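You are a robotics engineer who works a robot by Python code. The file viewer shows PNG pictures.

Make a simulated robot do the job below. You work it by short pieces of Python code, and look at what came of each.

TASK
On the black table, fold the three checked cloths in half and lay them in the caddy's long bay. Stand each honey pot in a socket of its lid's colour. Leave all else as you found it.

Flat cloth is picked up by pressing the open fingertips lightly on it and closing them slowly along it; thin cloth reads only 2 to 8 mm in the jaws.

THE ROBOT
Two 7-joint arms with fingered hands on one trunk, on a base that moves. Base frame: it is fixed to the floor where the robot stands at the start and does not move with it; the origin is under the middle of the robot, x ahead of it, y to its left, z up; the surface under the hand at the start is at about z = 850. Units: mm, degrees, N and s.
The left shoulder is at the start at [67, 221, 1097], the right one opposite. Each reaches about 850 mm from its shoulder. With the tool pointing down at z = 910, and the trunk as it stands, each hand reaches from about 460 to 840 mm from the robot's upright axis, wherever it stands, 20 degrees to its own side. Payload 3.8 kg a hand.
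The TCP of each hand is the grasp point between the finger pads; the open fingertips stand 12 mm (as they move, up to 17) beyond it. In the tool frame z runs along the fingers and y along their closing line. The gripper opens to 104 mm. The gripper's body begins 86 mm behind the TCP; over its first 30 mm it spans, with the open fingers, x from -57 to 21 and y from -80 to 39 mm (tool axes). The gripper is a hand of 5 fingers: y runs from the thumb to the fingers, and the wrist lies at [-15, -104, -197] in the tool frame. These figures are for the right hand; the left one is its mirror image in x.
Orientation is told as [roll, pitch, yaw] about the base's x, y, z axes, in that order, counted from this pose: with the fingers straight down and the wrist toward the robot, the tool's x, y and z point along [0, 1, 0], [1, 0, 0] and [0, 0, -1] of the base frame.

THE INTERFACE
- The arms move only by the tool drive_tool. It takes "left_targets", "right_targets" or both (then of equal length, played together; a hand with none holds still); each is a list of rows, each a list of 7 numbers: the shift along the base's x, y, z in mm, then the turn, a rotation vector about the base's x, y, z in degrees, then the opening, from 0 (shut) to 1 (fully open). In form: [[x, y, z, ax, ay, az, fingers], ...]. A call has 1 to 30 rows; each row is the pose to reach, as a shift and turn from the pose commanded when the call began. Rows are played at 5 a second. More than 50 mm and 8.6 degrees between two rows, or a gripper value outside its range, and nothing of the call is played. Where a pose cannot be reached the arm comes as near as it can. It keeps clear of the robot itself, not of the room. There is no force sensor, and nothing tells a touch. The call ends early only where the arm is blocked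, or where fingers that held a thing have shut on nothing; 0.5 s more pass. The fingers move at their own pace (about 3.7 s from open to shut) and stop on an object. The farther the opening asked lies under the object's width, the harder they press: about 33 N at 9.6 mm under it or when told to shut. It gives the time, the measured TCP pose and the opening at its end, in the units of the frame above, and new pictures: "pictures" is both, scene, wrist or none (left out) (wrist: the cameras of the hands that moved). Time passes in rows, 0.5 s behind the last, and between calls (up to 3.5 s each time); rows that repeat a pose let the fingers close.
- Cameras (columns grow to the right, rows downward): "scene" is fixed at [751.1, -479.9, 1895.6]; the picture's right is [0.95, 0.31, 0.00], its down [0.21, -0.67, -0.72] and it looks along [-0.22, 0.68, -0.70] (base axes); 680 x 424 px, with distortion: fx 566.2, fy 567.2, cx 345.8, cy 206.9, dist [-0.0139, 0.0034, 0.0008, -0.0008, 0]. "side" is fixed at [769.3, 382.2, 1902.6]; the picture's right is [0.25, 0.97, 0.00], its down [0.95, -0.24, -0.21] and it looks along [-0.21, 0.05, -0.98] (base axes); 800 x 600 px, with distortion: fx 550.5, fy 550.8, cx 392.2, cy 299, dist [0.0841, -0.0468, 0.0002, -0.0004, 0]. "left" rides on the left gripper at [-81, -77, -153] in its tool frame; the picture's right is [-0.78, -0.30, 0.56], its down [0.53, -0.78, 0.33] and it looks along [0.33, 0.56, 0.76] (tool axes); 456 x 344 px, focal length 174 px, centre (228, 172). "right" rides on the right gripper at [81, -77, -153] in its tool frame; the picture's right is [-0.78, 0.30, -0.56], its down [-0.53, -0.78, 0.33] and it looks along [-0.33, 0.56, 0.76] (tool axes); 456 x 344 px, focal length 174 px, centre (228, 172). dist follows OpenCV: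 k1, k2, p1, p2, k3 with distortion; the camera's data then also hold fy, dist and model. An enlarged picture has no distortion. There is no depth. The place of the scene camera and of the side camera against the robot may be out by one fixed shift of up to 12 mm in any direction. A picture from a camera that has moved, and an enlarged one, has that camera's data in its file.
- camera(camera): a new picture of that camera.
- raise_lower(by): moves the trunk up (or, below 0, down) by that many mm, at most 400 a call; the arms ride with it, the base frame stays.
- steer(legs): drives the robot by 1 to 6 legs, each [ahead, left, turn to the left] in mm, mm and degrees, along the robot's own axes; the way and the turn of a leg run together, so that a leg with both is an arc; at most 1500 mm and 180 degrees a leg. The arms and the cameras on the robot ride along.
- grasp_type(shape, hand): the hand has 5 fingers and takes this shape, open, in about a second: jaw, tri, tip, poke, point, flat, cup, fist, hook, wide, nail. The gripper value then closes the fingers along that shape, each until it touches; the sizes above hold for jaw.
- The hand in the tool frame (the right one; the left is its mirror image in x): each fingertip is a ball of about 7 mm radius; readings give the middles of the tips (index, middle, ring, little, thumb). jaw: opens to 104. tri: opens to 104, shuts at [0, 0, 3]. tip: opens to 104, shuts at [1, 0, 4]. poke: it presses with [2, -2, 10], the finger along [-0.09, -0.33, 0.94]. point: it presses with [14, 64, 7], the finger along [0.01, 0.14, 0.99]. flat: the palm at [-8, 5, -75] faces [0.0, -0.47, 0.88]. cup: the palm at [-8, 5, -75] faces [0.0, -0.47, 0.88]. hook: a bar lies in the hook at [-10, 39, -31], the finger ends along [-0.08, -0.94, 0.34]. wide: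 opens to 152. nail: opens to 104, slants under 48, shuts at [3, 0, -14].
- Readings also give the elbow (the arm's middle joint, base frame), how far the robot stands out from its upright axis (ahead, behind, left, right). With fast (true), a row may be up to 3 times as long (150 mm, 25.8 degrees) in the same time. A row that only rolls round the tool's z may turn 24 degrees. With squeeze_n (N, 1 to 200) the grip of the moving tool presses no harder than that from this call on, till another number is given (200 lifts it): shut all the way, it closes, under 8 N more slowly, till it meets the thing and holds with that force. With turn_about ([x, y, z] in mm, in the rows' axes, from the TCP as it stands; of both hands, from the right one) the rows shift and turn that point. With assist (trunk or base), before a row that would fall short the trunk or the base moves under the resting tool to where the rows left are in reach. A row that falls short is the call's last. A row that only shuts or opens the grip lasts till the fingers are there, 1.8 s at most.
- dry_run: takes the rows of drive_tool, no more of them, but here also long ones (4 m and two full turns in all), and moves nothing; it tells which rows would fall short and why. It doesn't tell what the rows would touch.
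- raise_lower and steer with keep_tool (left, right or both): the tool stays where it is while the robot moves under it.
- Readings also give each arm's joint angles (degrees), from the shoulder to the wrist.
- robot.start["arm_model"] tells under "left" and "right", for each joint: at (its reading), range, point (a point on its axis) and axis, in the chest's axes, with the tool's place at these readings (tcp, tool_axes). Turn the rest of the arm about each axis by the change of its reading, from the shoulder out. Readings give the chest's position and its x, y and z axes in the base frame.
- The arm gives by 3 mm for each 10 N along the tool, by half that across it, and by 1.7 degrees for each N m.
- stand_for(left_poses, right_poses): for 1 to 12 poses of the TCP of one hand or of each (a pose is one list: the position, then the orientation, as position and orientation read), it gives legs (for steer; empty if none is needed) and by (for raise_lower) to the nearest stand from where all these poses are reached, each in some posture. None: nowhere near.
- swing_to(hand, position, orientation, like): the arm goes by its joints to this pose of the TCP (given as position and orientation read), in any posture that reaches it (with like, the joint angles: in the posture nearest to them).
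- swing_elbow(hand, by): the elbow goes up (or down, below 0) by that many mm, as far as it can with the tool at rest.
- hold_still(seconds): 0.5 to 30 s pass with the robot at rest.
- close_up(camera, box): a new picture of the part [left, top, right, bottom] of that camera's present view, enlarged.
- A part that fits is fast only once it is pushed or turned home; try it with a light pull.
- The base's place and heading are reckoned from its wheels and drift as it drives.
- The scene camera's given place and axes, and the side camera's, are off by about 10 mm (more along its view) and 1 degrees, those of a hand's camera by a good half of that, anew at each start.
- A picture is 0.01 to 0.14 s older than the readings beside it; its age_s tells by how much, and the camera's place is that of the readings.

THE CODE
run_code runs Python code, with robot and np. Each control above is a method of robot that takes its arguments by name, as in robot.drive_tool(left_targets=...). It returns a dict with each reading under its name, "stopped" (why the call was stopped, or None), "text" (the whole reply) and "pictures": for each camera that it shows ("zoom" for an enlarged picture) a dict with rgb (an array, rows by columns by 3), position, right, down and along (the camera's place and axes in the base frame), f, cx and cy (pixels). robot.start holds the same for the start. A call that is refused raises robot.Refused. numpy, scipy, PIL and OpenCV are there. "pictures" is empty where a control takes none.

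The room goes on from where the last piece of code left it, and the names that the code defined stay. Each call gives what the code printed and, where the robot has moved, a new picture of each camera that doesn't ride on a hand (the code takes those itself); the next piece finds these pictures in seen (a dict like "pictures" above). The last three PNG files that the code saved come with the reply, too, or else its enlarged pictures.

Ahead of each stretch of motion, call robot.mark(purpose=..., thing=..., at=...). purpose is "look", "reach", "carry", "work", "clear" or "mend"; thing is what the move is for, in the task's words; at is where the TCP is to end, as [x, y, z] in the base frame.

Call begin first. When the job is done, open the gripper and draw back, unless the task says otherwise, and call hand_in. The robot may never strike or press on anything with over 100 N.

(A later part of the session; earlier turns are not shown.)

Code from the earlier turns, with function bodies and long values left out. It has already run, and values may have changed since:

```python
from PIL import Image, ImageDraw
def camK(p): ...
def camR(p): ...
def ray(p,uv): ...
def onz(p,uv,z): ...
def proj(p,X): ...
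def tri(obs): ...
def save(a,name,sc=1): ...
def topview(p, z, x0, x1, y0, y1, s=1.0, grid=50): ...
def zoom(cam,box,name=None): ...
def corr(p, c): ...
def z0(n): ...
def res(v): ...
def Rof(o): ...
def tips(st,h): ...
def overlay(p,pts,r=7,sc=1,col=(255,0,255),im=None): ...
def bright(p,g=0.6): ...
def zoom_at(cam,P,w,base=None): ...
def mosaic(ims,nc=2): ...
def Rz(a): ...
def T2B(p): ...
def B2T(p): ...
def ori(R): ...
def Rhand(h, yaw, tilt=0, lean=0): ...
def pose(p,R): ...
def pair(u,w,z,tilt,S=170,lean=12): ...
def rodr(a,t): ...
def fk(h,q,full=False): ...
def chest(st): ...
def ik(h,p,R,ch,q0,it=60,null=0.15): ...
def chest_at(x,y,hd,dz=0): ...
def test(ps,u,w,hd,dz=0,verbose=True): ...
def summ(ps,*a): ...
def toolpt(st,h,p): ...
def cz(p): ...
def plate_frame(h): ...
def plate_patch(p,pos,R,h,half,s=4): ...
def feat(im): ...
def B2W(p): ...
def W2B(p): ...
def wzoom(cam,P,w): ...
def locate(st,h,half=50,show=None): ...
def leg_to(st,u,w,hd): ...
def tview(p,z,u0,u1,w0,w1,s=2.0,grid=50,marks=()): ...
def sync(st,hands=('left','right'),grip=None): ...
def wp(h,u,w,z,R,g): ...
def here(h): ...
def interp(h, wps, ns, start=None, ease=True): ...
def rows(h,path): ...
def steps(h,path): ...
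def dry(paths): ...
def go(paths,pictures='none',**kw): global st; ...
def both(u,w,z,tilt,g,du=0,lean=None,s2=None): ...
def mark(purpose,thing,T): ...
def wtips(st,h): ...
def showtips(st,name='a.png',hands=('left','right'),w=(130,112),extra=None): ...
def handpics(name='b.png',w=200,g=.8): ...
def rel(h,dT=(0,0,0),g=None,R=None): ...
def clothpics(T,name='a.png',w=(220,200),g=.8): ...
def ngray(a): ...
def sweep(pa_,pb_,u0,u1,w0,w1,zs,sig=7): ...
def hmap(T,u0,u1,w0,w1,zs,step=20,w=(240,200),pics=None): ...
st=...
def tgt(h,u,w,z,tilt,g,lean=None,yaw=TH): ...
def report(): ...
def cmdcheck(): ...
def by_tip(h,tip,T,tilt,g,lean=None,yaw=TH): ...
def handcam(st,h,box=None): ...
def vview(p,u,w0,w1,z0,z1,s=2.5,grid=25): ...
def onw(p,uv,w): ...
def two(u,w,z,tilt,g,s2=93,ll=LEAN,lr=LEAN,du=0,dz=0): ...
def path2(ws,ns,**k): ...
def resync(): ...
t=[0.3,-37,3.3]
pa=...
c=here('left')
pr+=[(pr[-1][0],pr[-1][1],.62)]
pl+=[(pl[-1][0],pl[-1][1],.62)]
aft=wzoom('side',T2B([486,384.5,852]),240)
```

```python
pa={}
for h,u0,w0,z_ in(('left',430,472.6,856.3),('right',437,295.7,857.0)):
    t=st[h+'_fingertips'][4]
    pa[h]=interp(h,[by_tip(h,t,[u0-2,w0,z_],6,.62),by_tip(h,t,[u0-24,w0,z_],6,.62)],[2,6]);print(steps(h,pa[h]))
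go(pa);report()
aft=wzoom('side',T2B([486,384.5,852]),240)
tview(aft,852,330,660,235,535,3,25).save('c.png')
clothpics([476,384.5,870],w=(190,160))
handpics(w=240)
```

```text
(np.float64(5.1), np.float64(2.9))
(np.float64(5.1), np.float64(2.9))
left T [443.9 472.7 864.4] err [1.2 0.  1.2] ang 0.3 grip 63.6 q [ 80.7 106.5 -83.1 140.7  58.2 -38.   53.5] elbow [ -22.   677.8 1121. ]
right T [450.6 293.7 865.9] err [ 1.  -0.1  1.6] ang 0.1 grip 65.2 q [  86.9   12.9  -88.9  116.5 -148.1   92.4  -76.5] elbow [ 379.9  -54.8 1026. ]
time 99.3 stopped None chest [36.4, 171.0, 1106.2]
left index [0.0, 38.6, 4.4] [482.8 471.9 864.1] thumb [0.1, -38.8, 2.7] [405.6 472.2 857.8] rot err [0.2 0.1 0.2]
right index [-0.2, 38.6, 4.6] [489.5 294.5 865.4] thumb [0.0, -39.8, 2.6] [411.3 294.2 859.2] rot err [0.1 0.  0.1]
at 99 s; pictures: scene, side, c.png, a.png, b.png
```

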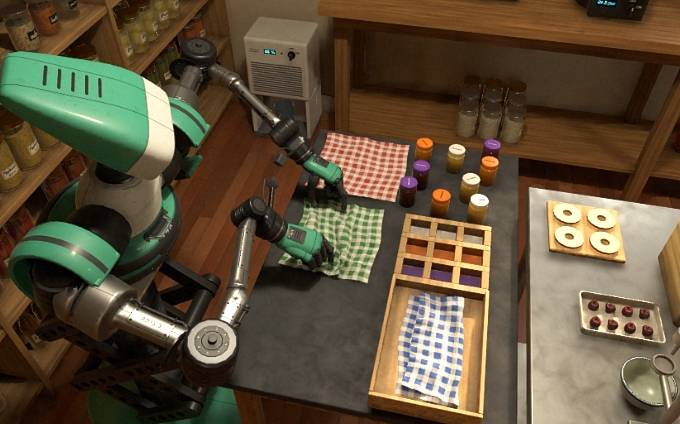

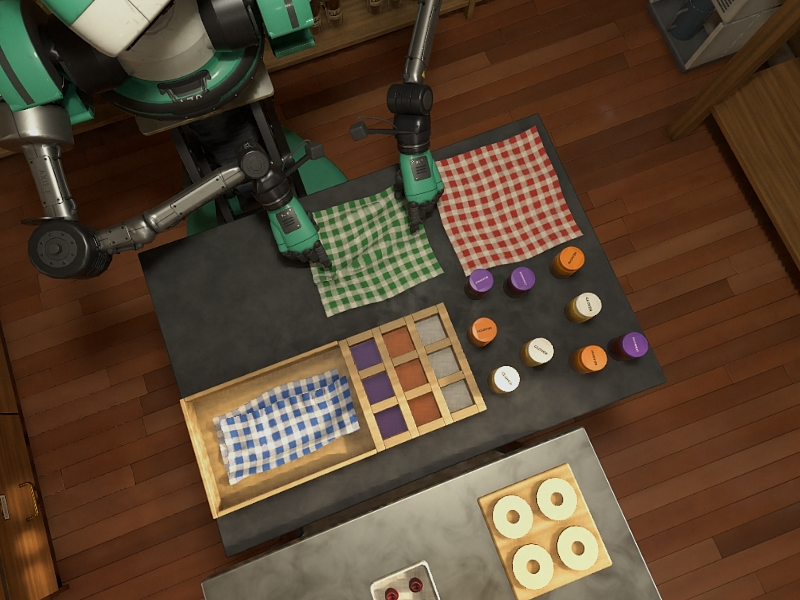

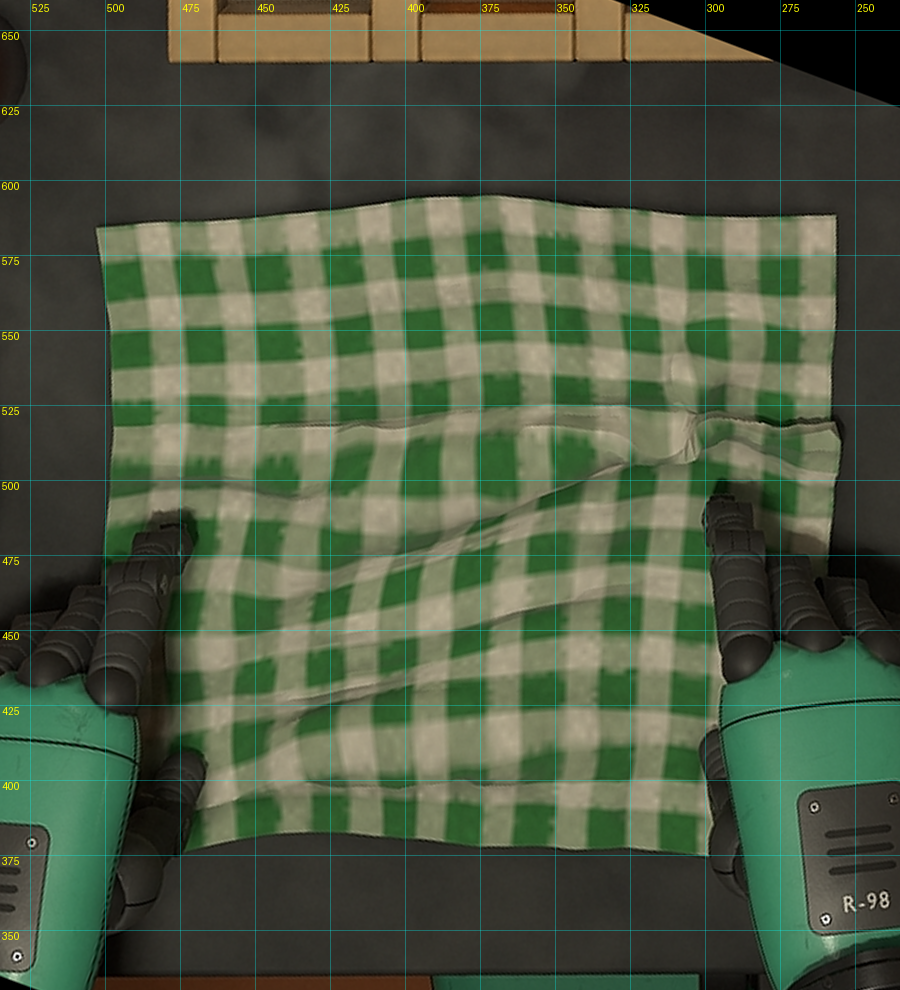

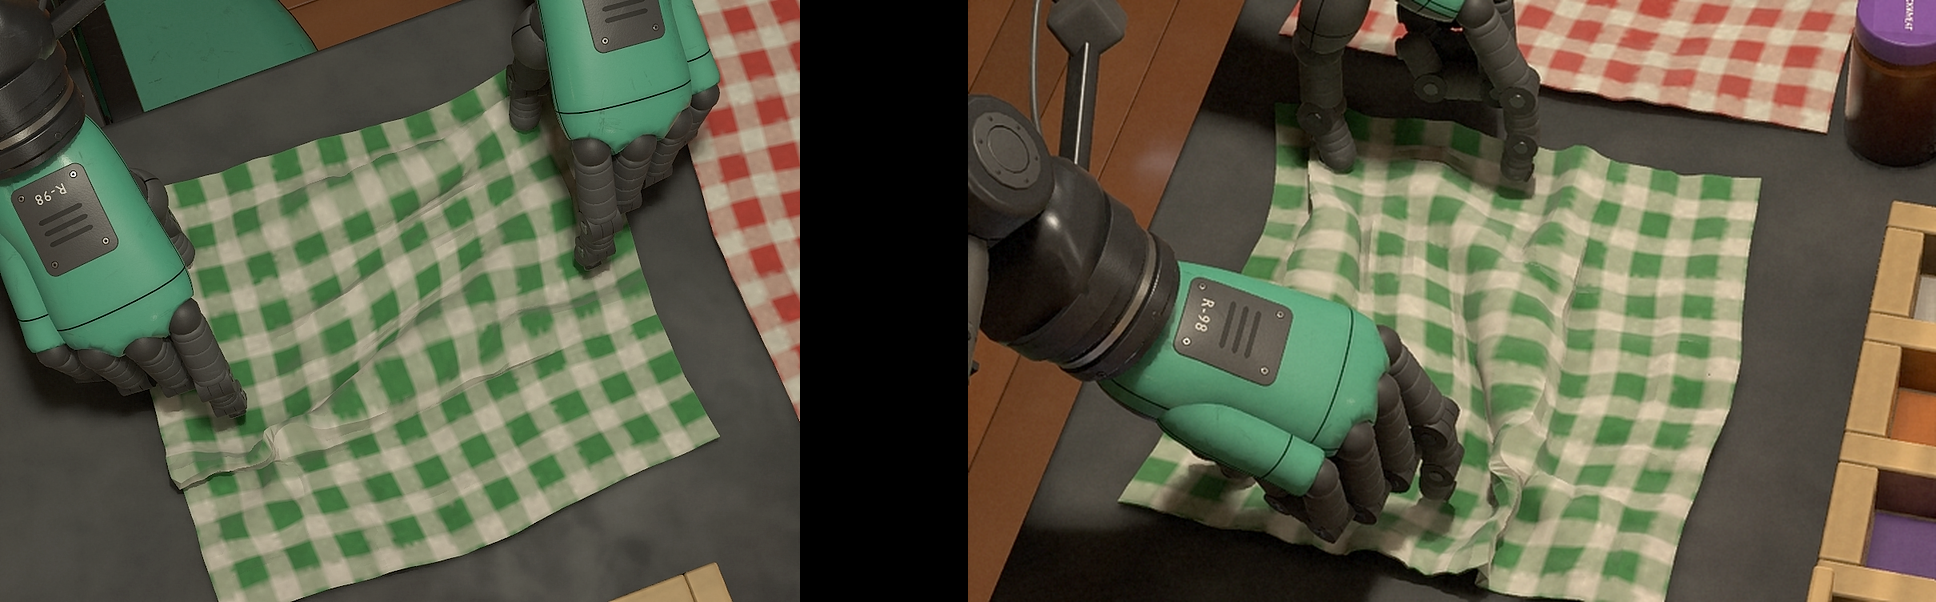

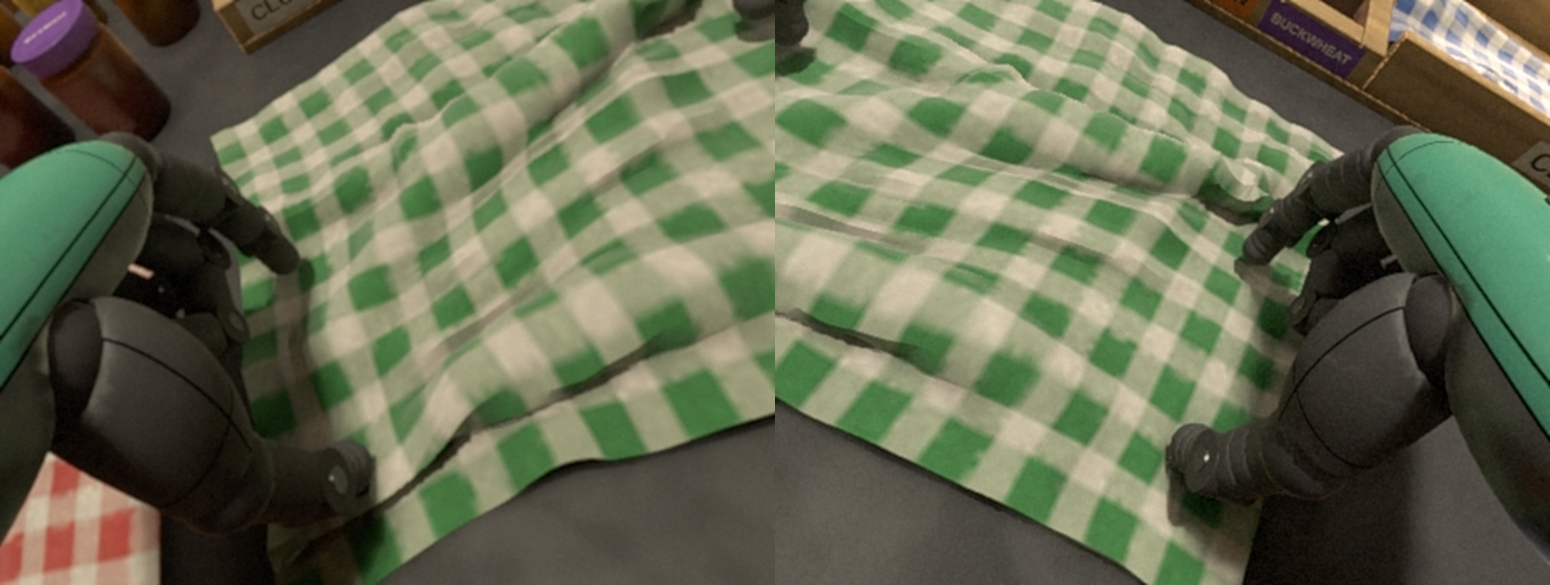

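```python
mark('mend','green checked cloth',[565,380,868])
pa={}
for h,w0,z_,u1,u2 in(('left',466,855.4,560,601),('right',296,856.7,564,606)):
    t=st[h+'_fingertips'][0];c=here(h)
    pa[h]=interp(h,[tgt(h,c[0]+8,c[1],c[2]+22,3,.62),by_tip(h,t,[u1-6,w0,878],-10,.62),by_tip(h,t,[u1,w0,z_],-13,.62),by_tip(h,t,[u2,w0+(2 if h=='left' else -2),z_],-13,.62)],[2,4,3,8]);print(steps(h,pa[h]))
go(pa);report()
aft=wzoom('side',T2B([500,384.5,852]),240)
tview(aft,852,330,660,235,535,3,25).save('c.png')
clothpics([500,384.5,870],w=(210,180))
handpics(w=330)
```

```text
(np.float64(21.3), np.float64(3.9))
(np.float64(20.2), np.float64(3.9))
left T [563.7 468.3 868.9] err [-0.6 -0.6  0.6] ang 0.5 grip 65.2 q [ 86.4  72.1 -75.5 103.6  81.3 -64.8  37.1] elbow [ 144.   674.1 1075. ]
right T [568.5 293.5 871.3] err [-0.9  0.2  1.5] ang 0.3 grip 64.4 q [  88.6    7.4  -77.6   81.1 -124.3   80.9 -103.7] elbow [ 383.1  -28.  1039.1]
time 103.4 stopped None chest [35.7, 171.0, 1105.9]
left index [0.0, 38.6, 4.4] [600.5 467.3 856.3] thumb [0.4, -39.8, 3.7] [524.1 468.1 874. ] rot err [-0.2 -0.4 -0.2]
right index [0.0, 41.3, 3.5] [608.1 294.3 858.8] thumb [0.0, -41.1, 2.1] [528.  293.9 878.4] rot err [-0.1 -0.2  0.2]
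at 103 s; pictures: scene, side, c.png, a.png, b.png
```

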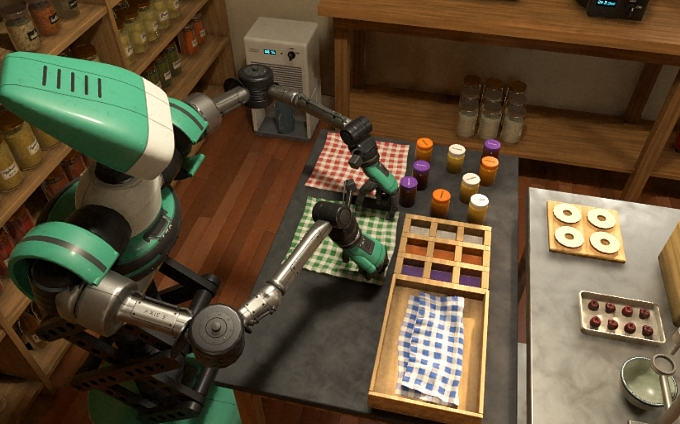

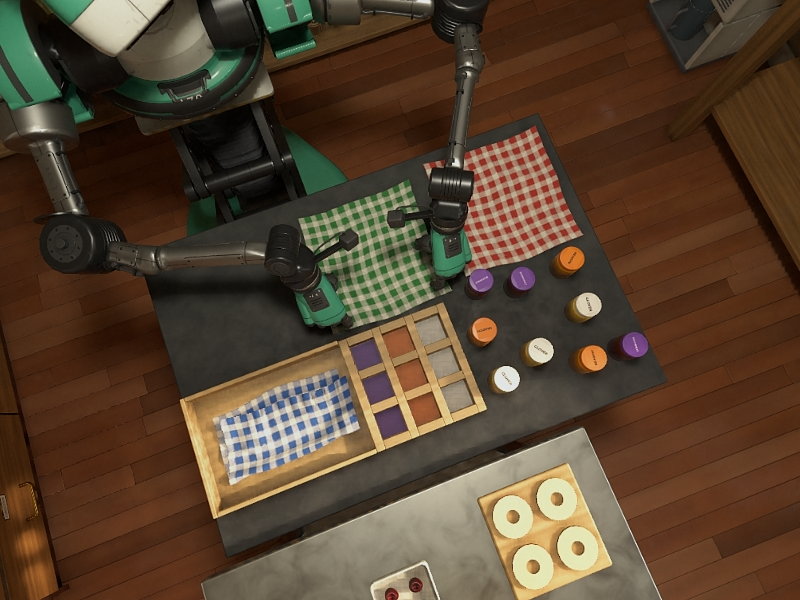

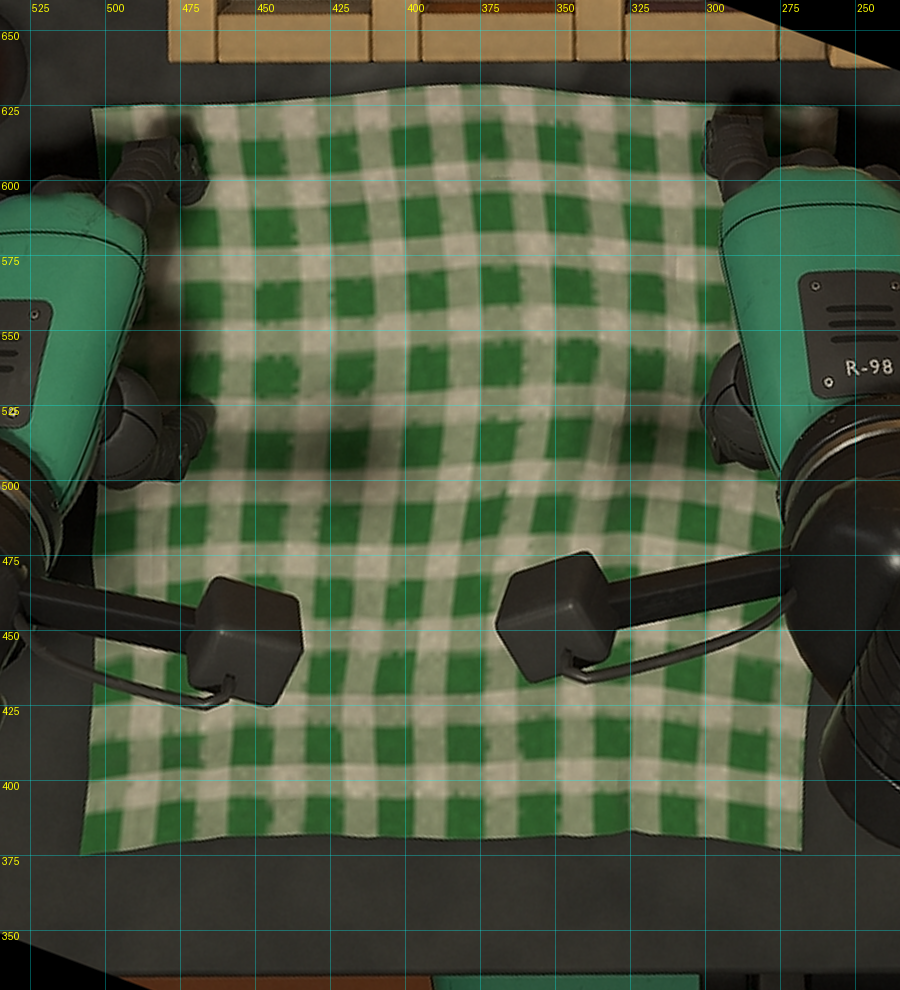

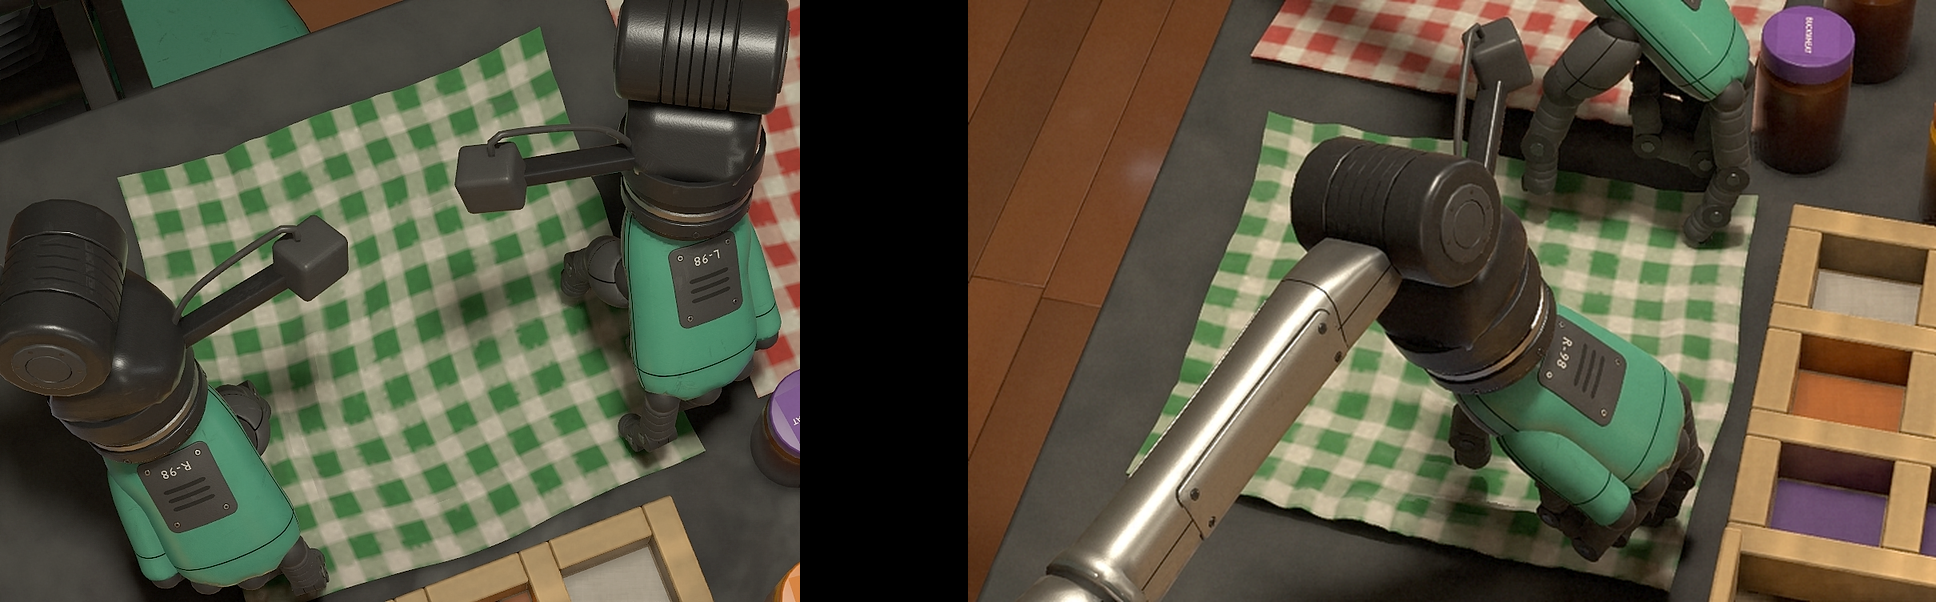

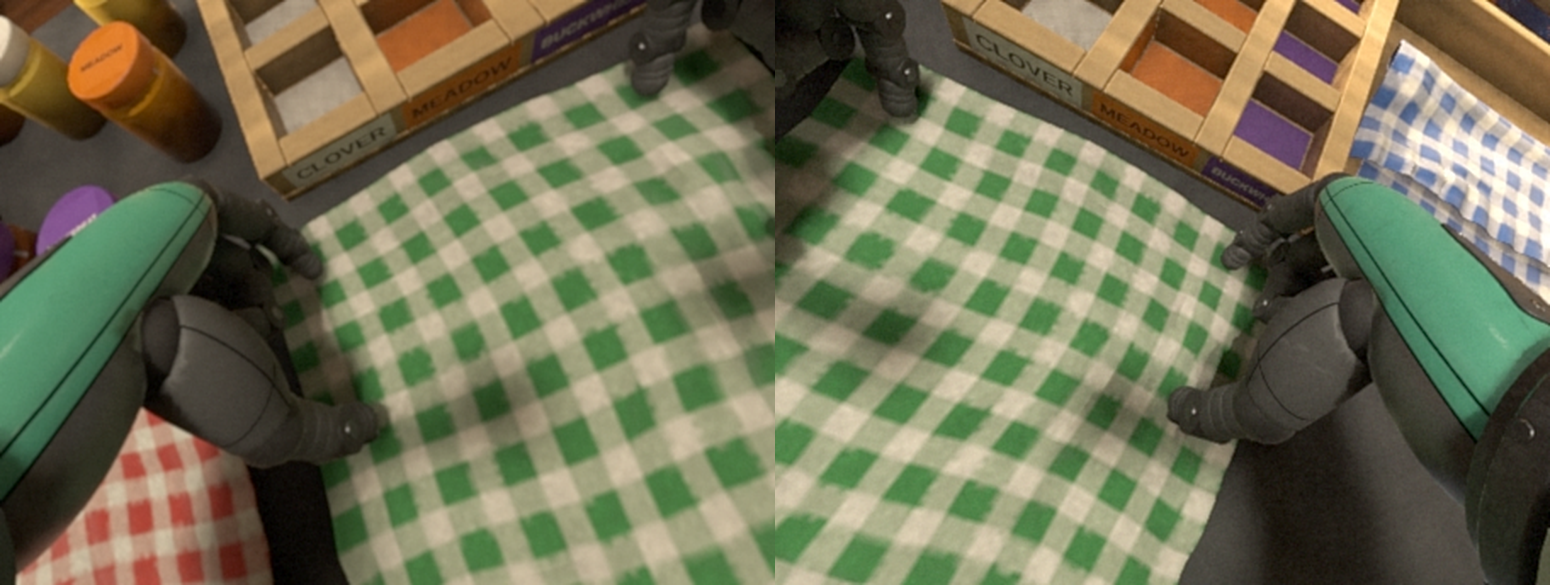

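```python
mark('work','green checked cloth',[509,384,860])
pa={}
for h,w0,z_ in(('left',473,859.4),('right',295,860.7)):
    c=here(h)
    pa[h]=interp(h,[tgt(h,c[0]-3,c[1],c[2]+11,-11,.5),tgt(h,509,w0,z_+10,0.1,.47),tgt(h,509,w0,z_,0.1,.47)],[2,4,3])+[tgt(h,509,w0,z_,0.1,0.)];print(steps(h,pa[h]))
go(pa);report()
aft=wzoom('side',T2B([500,384.5,852]),240)
tview(aft,852,330,660,235,535,3,25).save('c.png')
clothpics([500,384.5,870],w=(190,160))
handpics(w=240)
```

```text
(np.float64(18.1), np.float64(3.7))
(np.float64(19.8), np.float64(3.7))
left T [508.5 472.6 860.1] err [-0.5 -0.4  0.7] ang 0.2 grip 0.0 q [ 80.1  90.1 -77.  124.9  68.6 -47.4  46.8] elbow [  56.1  688.9 1093.9]
right T [507.9 295.6 861.8] err [-1.2  0.5  1.1] ang 0.2 grip 2.4 q [  87.3   12.9  -85.   103.8 -140.1   83.9  -86. ] elbow [ 380.9  -55.1 1029.9]
time 108.9 stopped None chest [35.6, 171.0, 1105.9]
left index [-2.6, -3.0, 1.5] [505.5 469.7 859.2] thumb [-0.9, -16.6, 1.6] [491.9 471.4 858.7] rot err [-0.2 -0.   0. ]
right index [1.2, 10.1, 3.2] [518.  297.5 858.9] thumb [1.4, -3.0, 4.1] [504.9 297.8 858.1] rot err [0.2 0.  0.1]
at 111 s; pictures: scene, side, c.png, a.png, b.png
```

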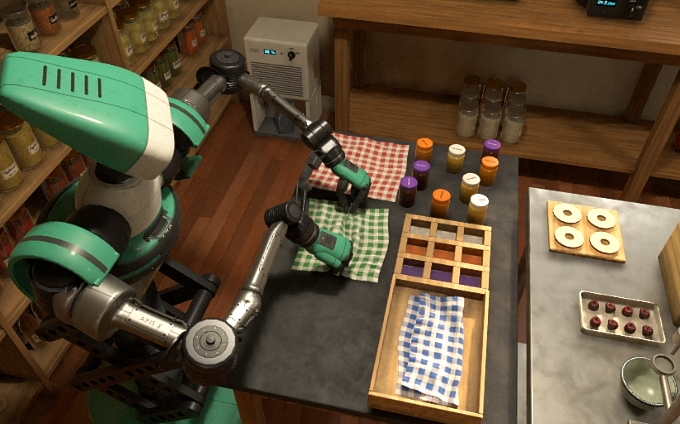

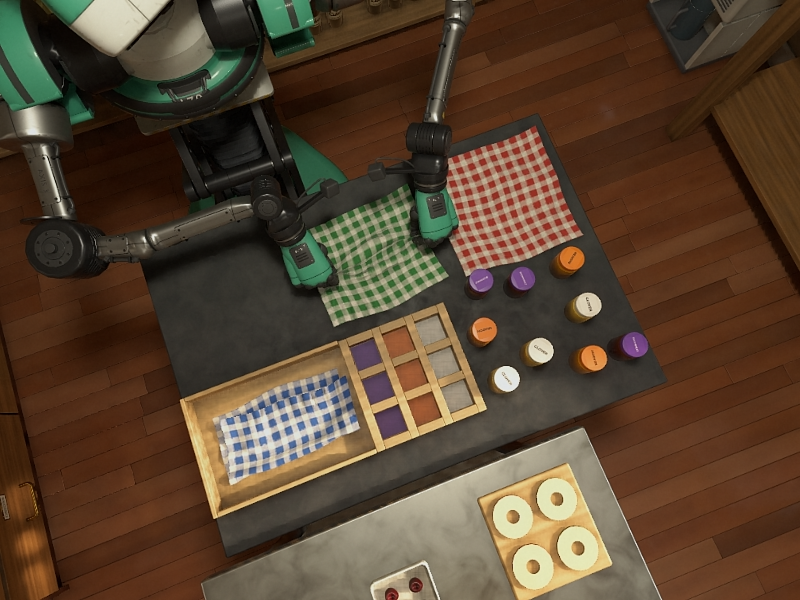

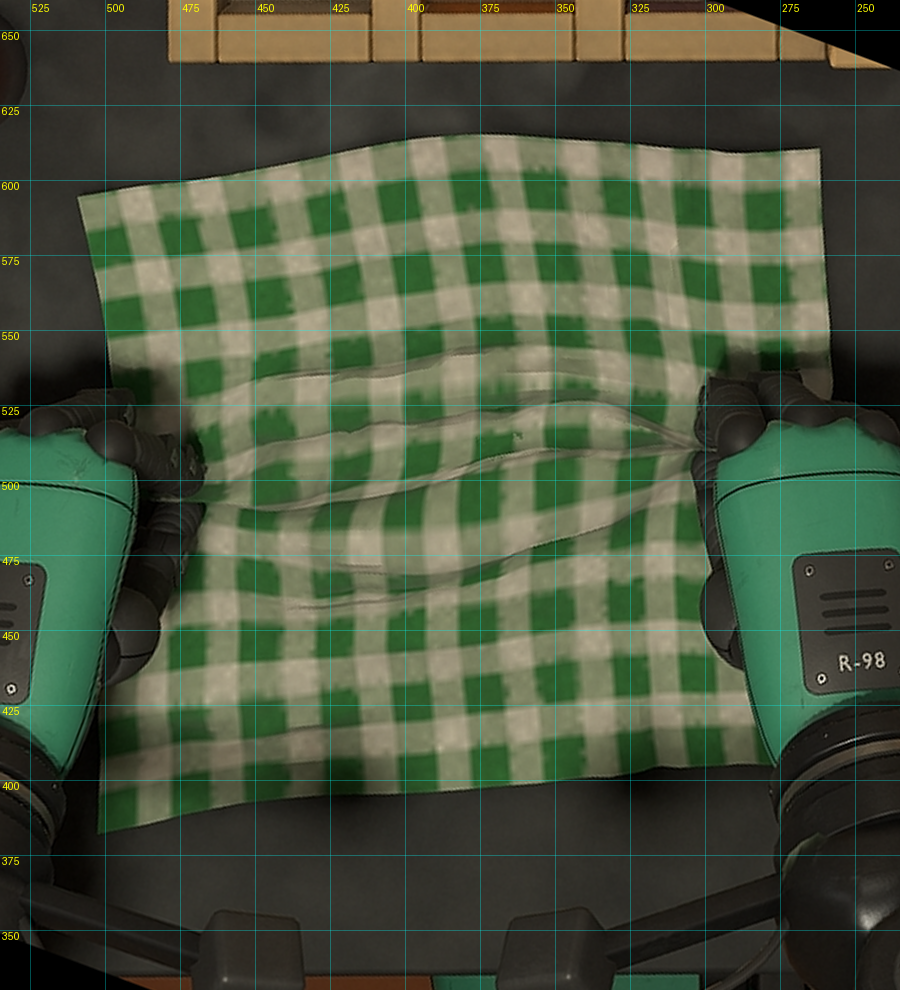

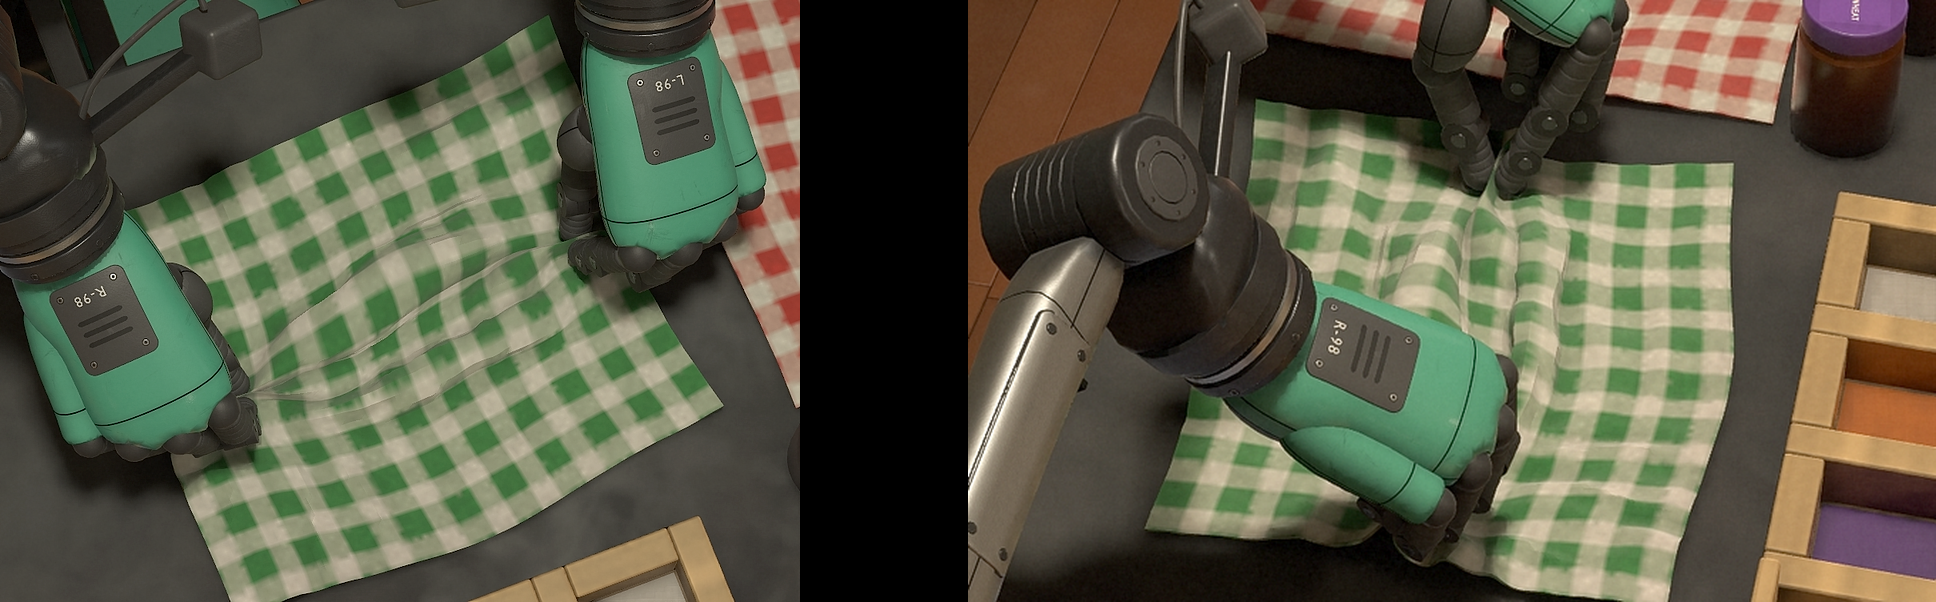

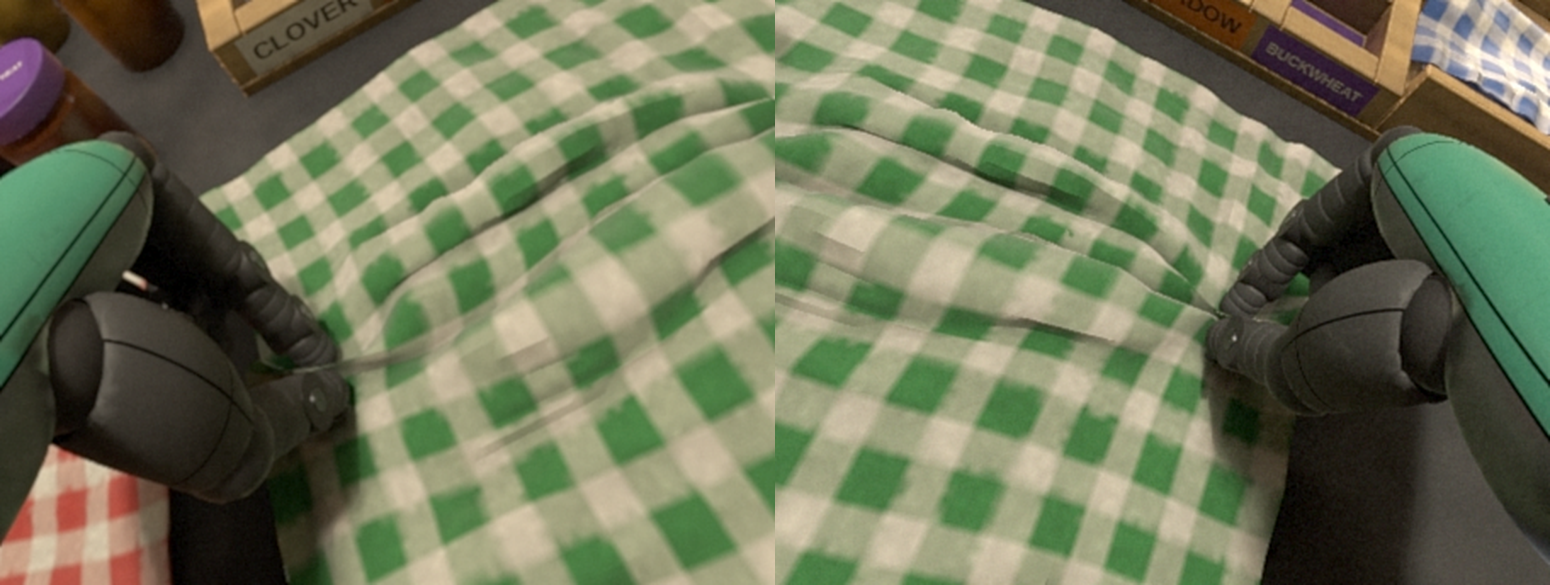

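```python
go({'left':interp('left',[tgt('left',513,473.5,905,0,0)],[5]),'right':interp('right',[tgt('right',505,295,906,0,0)],[5])});report()
clothpics([500,384.5,890],w=(190,160))
handpics(w=240)
```

```text
left T [512.9 473.4 905.2] err [-0.1 -0.1  0.2] ang 0.1 grip 0.0 q [ 83.5  90.1 -72.1 124.8  75.1 -53.9  43.9] elbow [  57.   689.  1098.1]
right T [504.4 295.3 905.7] err [-0.6  0.3 -0.3] ang 0.1 grip 2.2 q [  90.3   12.4  -80.7  105.2 -136.    88.4  -87.6] elbow [ 384.8  -53.1 1046.9]
time 114.2 stopped None chest [36.2, 171.4, 1105.7]
left index [-2.6, -3.0, 1.5] [509.9 470.5 904.3] thumb [-1.4, -16.8, 2.9] [496.1 471.4 902.7] rot err [-0.1 -0.   0. ]
right index [1.2, 10.1, 3.2] [514.5 297.2 902.8] thumb [1.4, -3.0, 4.1] [501.4 297.5 902. ] rot err [0.1 0.  0. ]
at 114 s; pictures: scene, side, a.png, b.png
```

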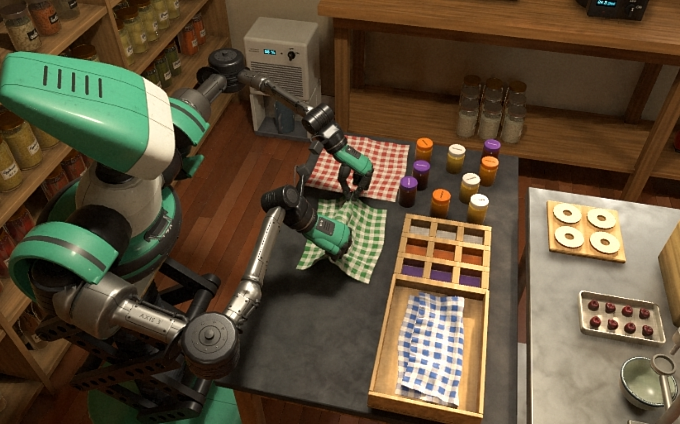

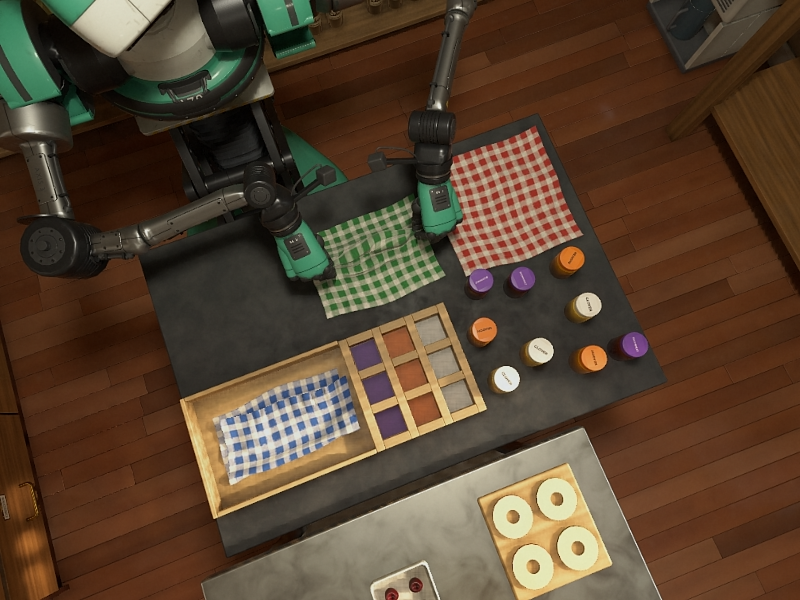

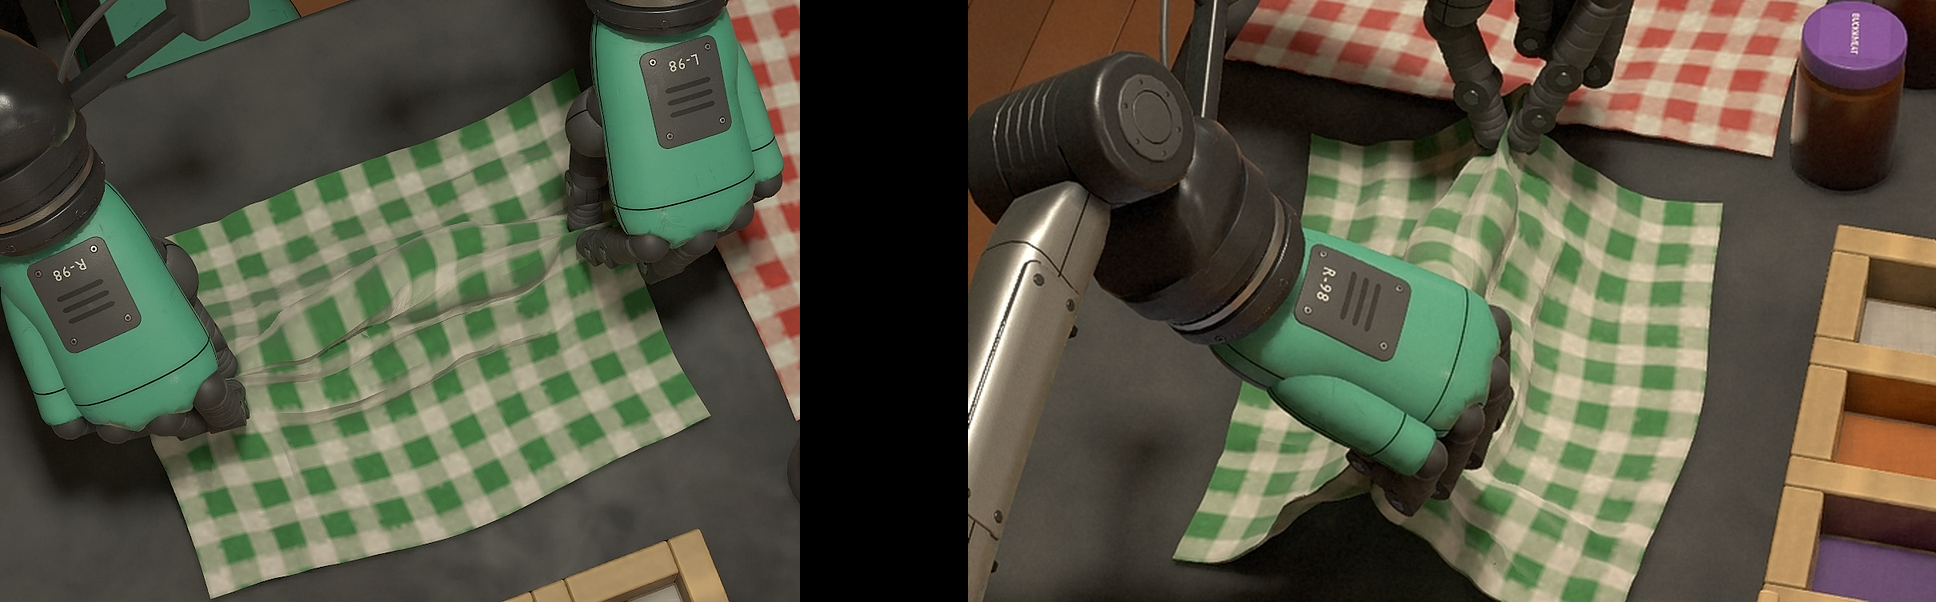

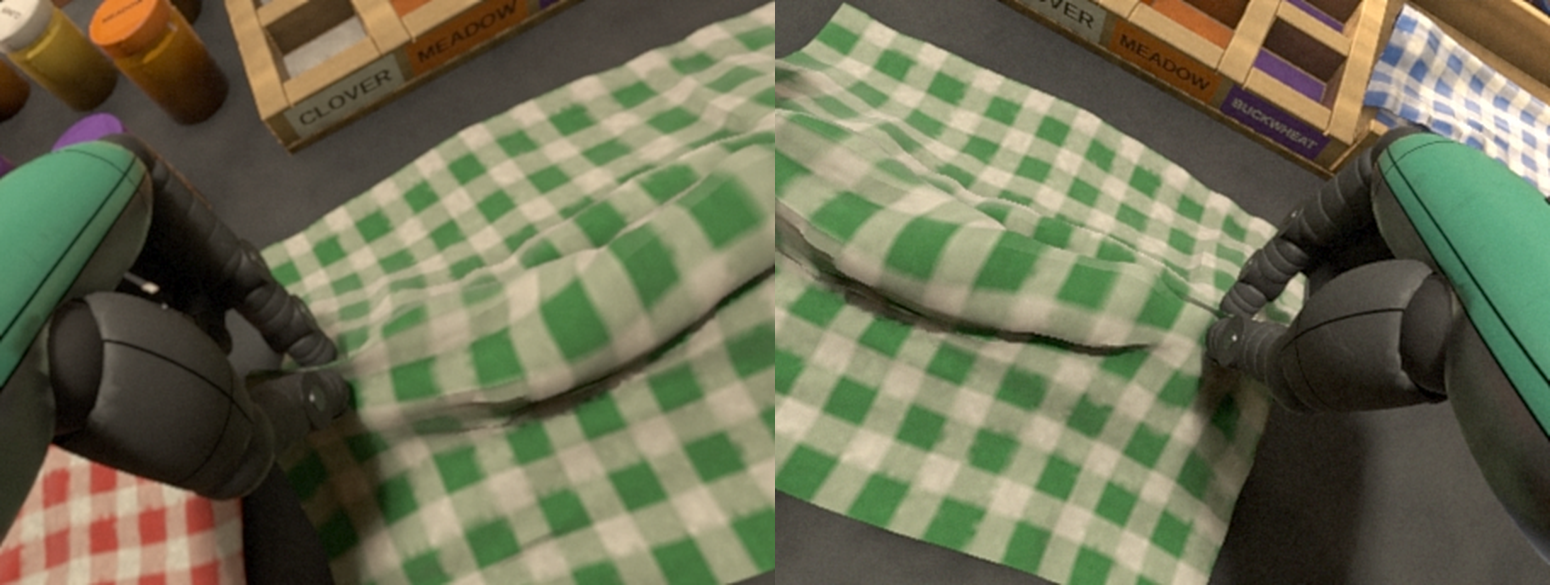

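```python
mark('carry','green checked cloth',[685,117,1040])
K=dict(ll=15,lr=8,s2=86.5,du=6.7)
ws=[two(510,383,975,0,0,s2=89,du=6.7),two(545,330,1040,1,0,s2=88.5,du=6.7),two(645,160,1048,4,0,s2=87,du=6.7,ll=14,lr=9),two(685,117,1030,6,0,**K)]
pa=path2(ws,[4,4,7,4])
r=robot.dry_run(**{h+'_targets':rows(h,p) for h,p in pa.items()});print(r['text'][:200])
if r['text'].startswith('every row'):
    go(pa);report()
    for h in('left','right'): print(h,locate(st,h))
    hA,hB=clothpics([685,117,950],w=(230,200),g=.7)
    handpics(w=330)
```

```text
{'left': (np.float64(32.9), np.float64(0.7)), 'right': (np.float64(32.5), np.float64(0.7))}
every row is in reach
left fingertips at the last pose, as now bent (base frame): [[668.0, 252.0, 1032.0], [659.0, 279.0, 1087.0], [656.0, 296.0, 1090.0], [654.0, 308.0, 1090.0], [655.0, 253.0, 1030.0
left T [ 692.2  203.  1029.4] err [ 0.6 -0.4 -0.6] ang 0.2 grip 0.0 q [101.7  27.1 -72.5  82.1  60.5 -71.3  59.3] elbow [ 316.   527.9 1110. ]
right T [ 678.    30.3 1029.4] err [-0.2 -0.2 -0.6] ang 0.3 grip 2.2 q [  96.    40.2  -64.4   90.5 -120.8   77.2 -131.4] elbow [ 350.  -191.  1089.1]
time 118.6 stopped None chest [36.2, 171.3, 1106.8]
left index [-2.6, -3.0, 1.5] [ 689.3  200.1 1028.3] thumb [-1.4, -16.8, 2.9] [ 675.8  201.  1025.2] rot err [ 0.1  0.1 -0.1]
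right index [1.5, 10.8, 3.8] [ 689.2   32.3 1027. ] thumb [1.4, -3.0, 4.1] [ 675.5   32.3 1025.3] rot err [ 0.1  0.1 -0.2]
left (array([ 0.6, 12.5, -6.9]), [0.8, 0.8], [0.96, 0.4])
right (array([-2.4, -0.7, -3.8]), [0.8, 0.8], [0.98, 0.93])
at 119 s; pictures: scene, side, a.png, b.png
```

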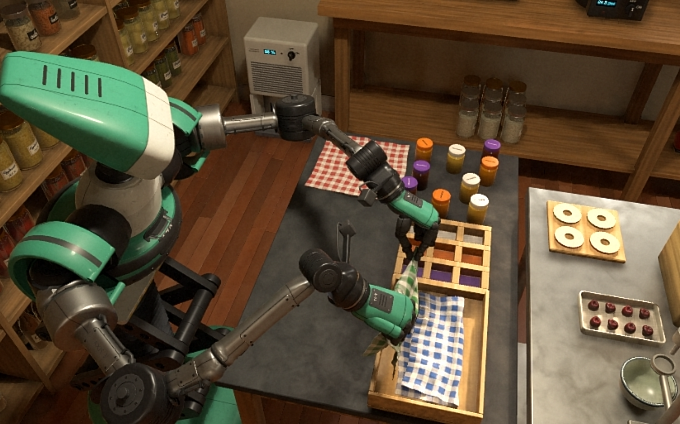

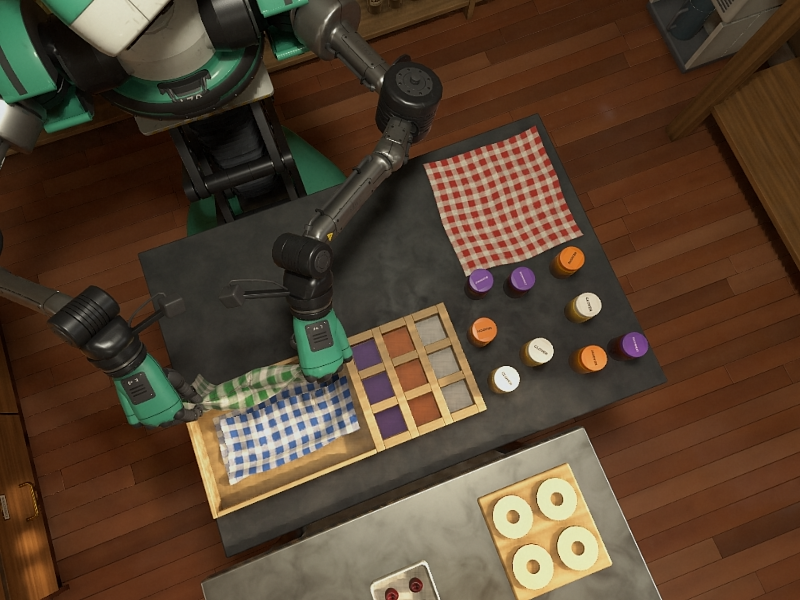

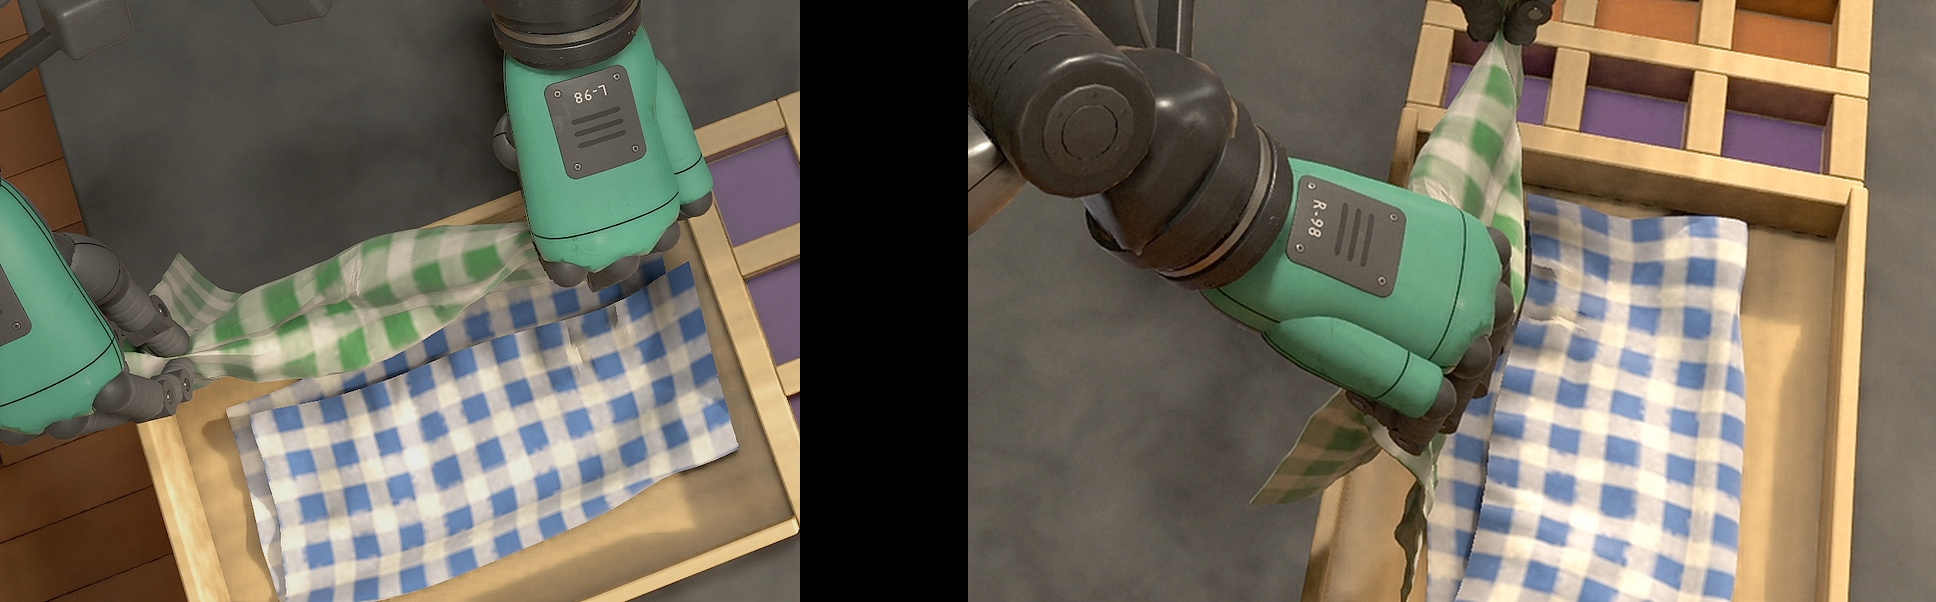

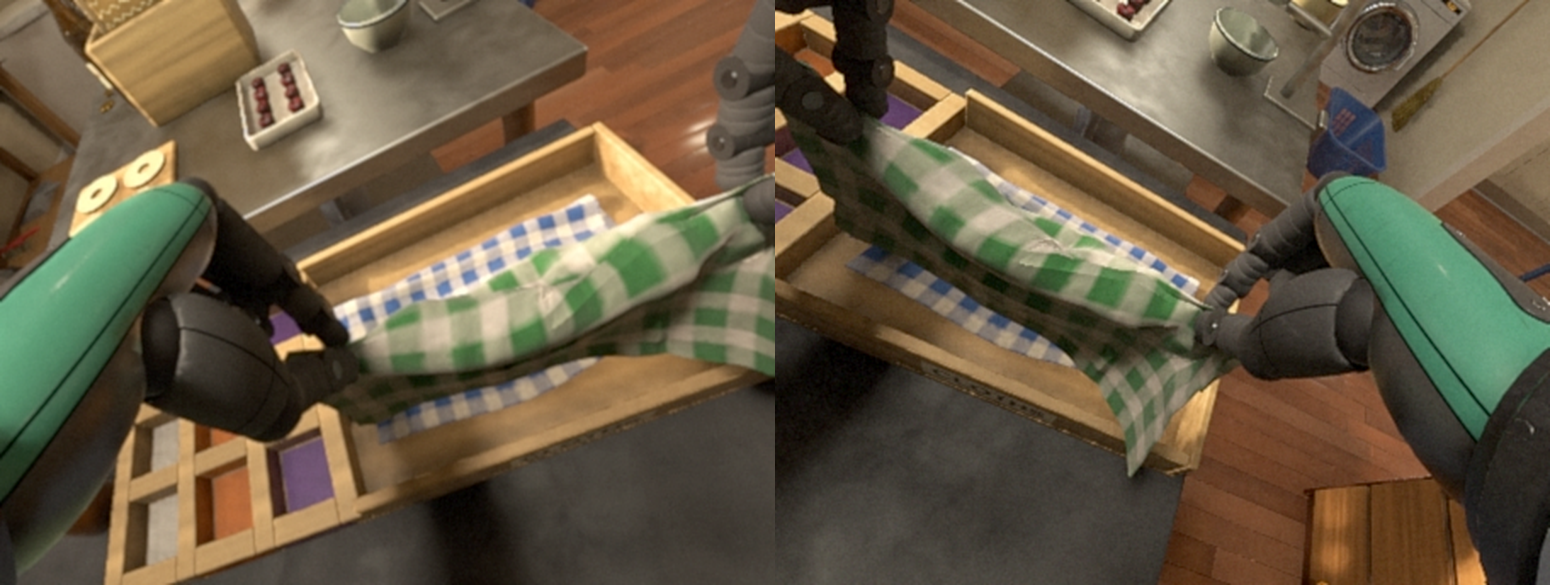

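```python
hA=wzoom('side',T2B([680,117,950]),220);hB=wzoom('scene',T2B([680,60,940]),170)
mosaic([Image.fromarray(bright(hA,.7)['rgb']),Image.fromarray(bright(hB,.7)['rgb'])]).save('a.png')
hL=handcam(st,'left',[190,120,456,320]);hR=handcam(st,'right',[36,110,296,306])
mosaic([Image.fromarray(bright(p,.6)['rgb']).resize((912,688),Image.LANCZOS) for p in(hL,hR)]).save('b.png')
```

```text
at 119 s; pictures: a.png, b.png
```

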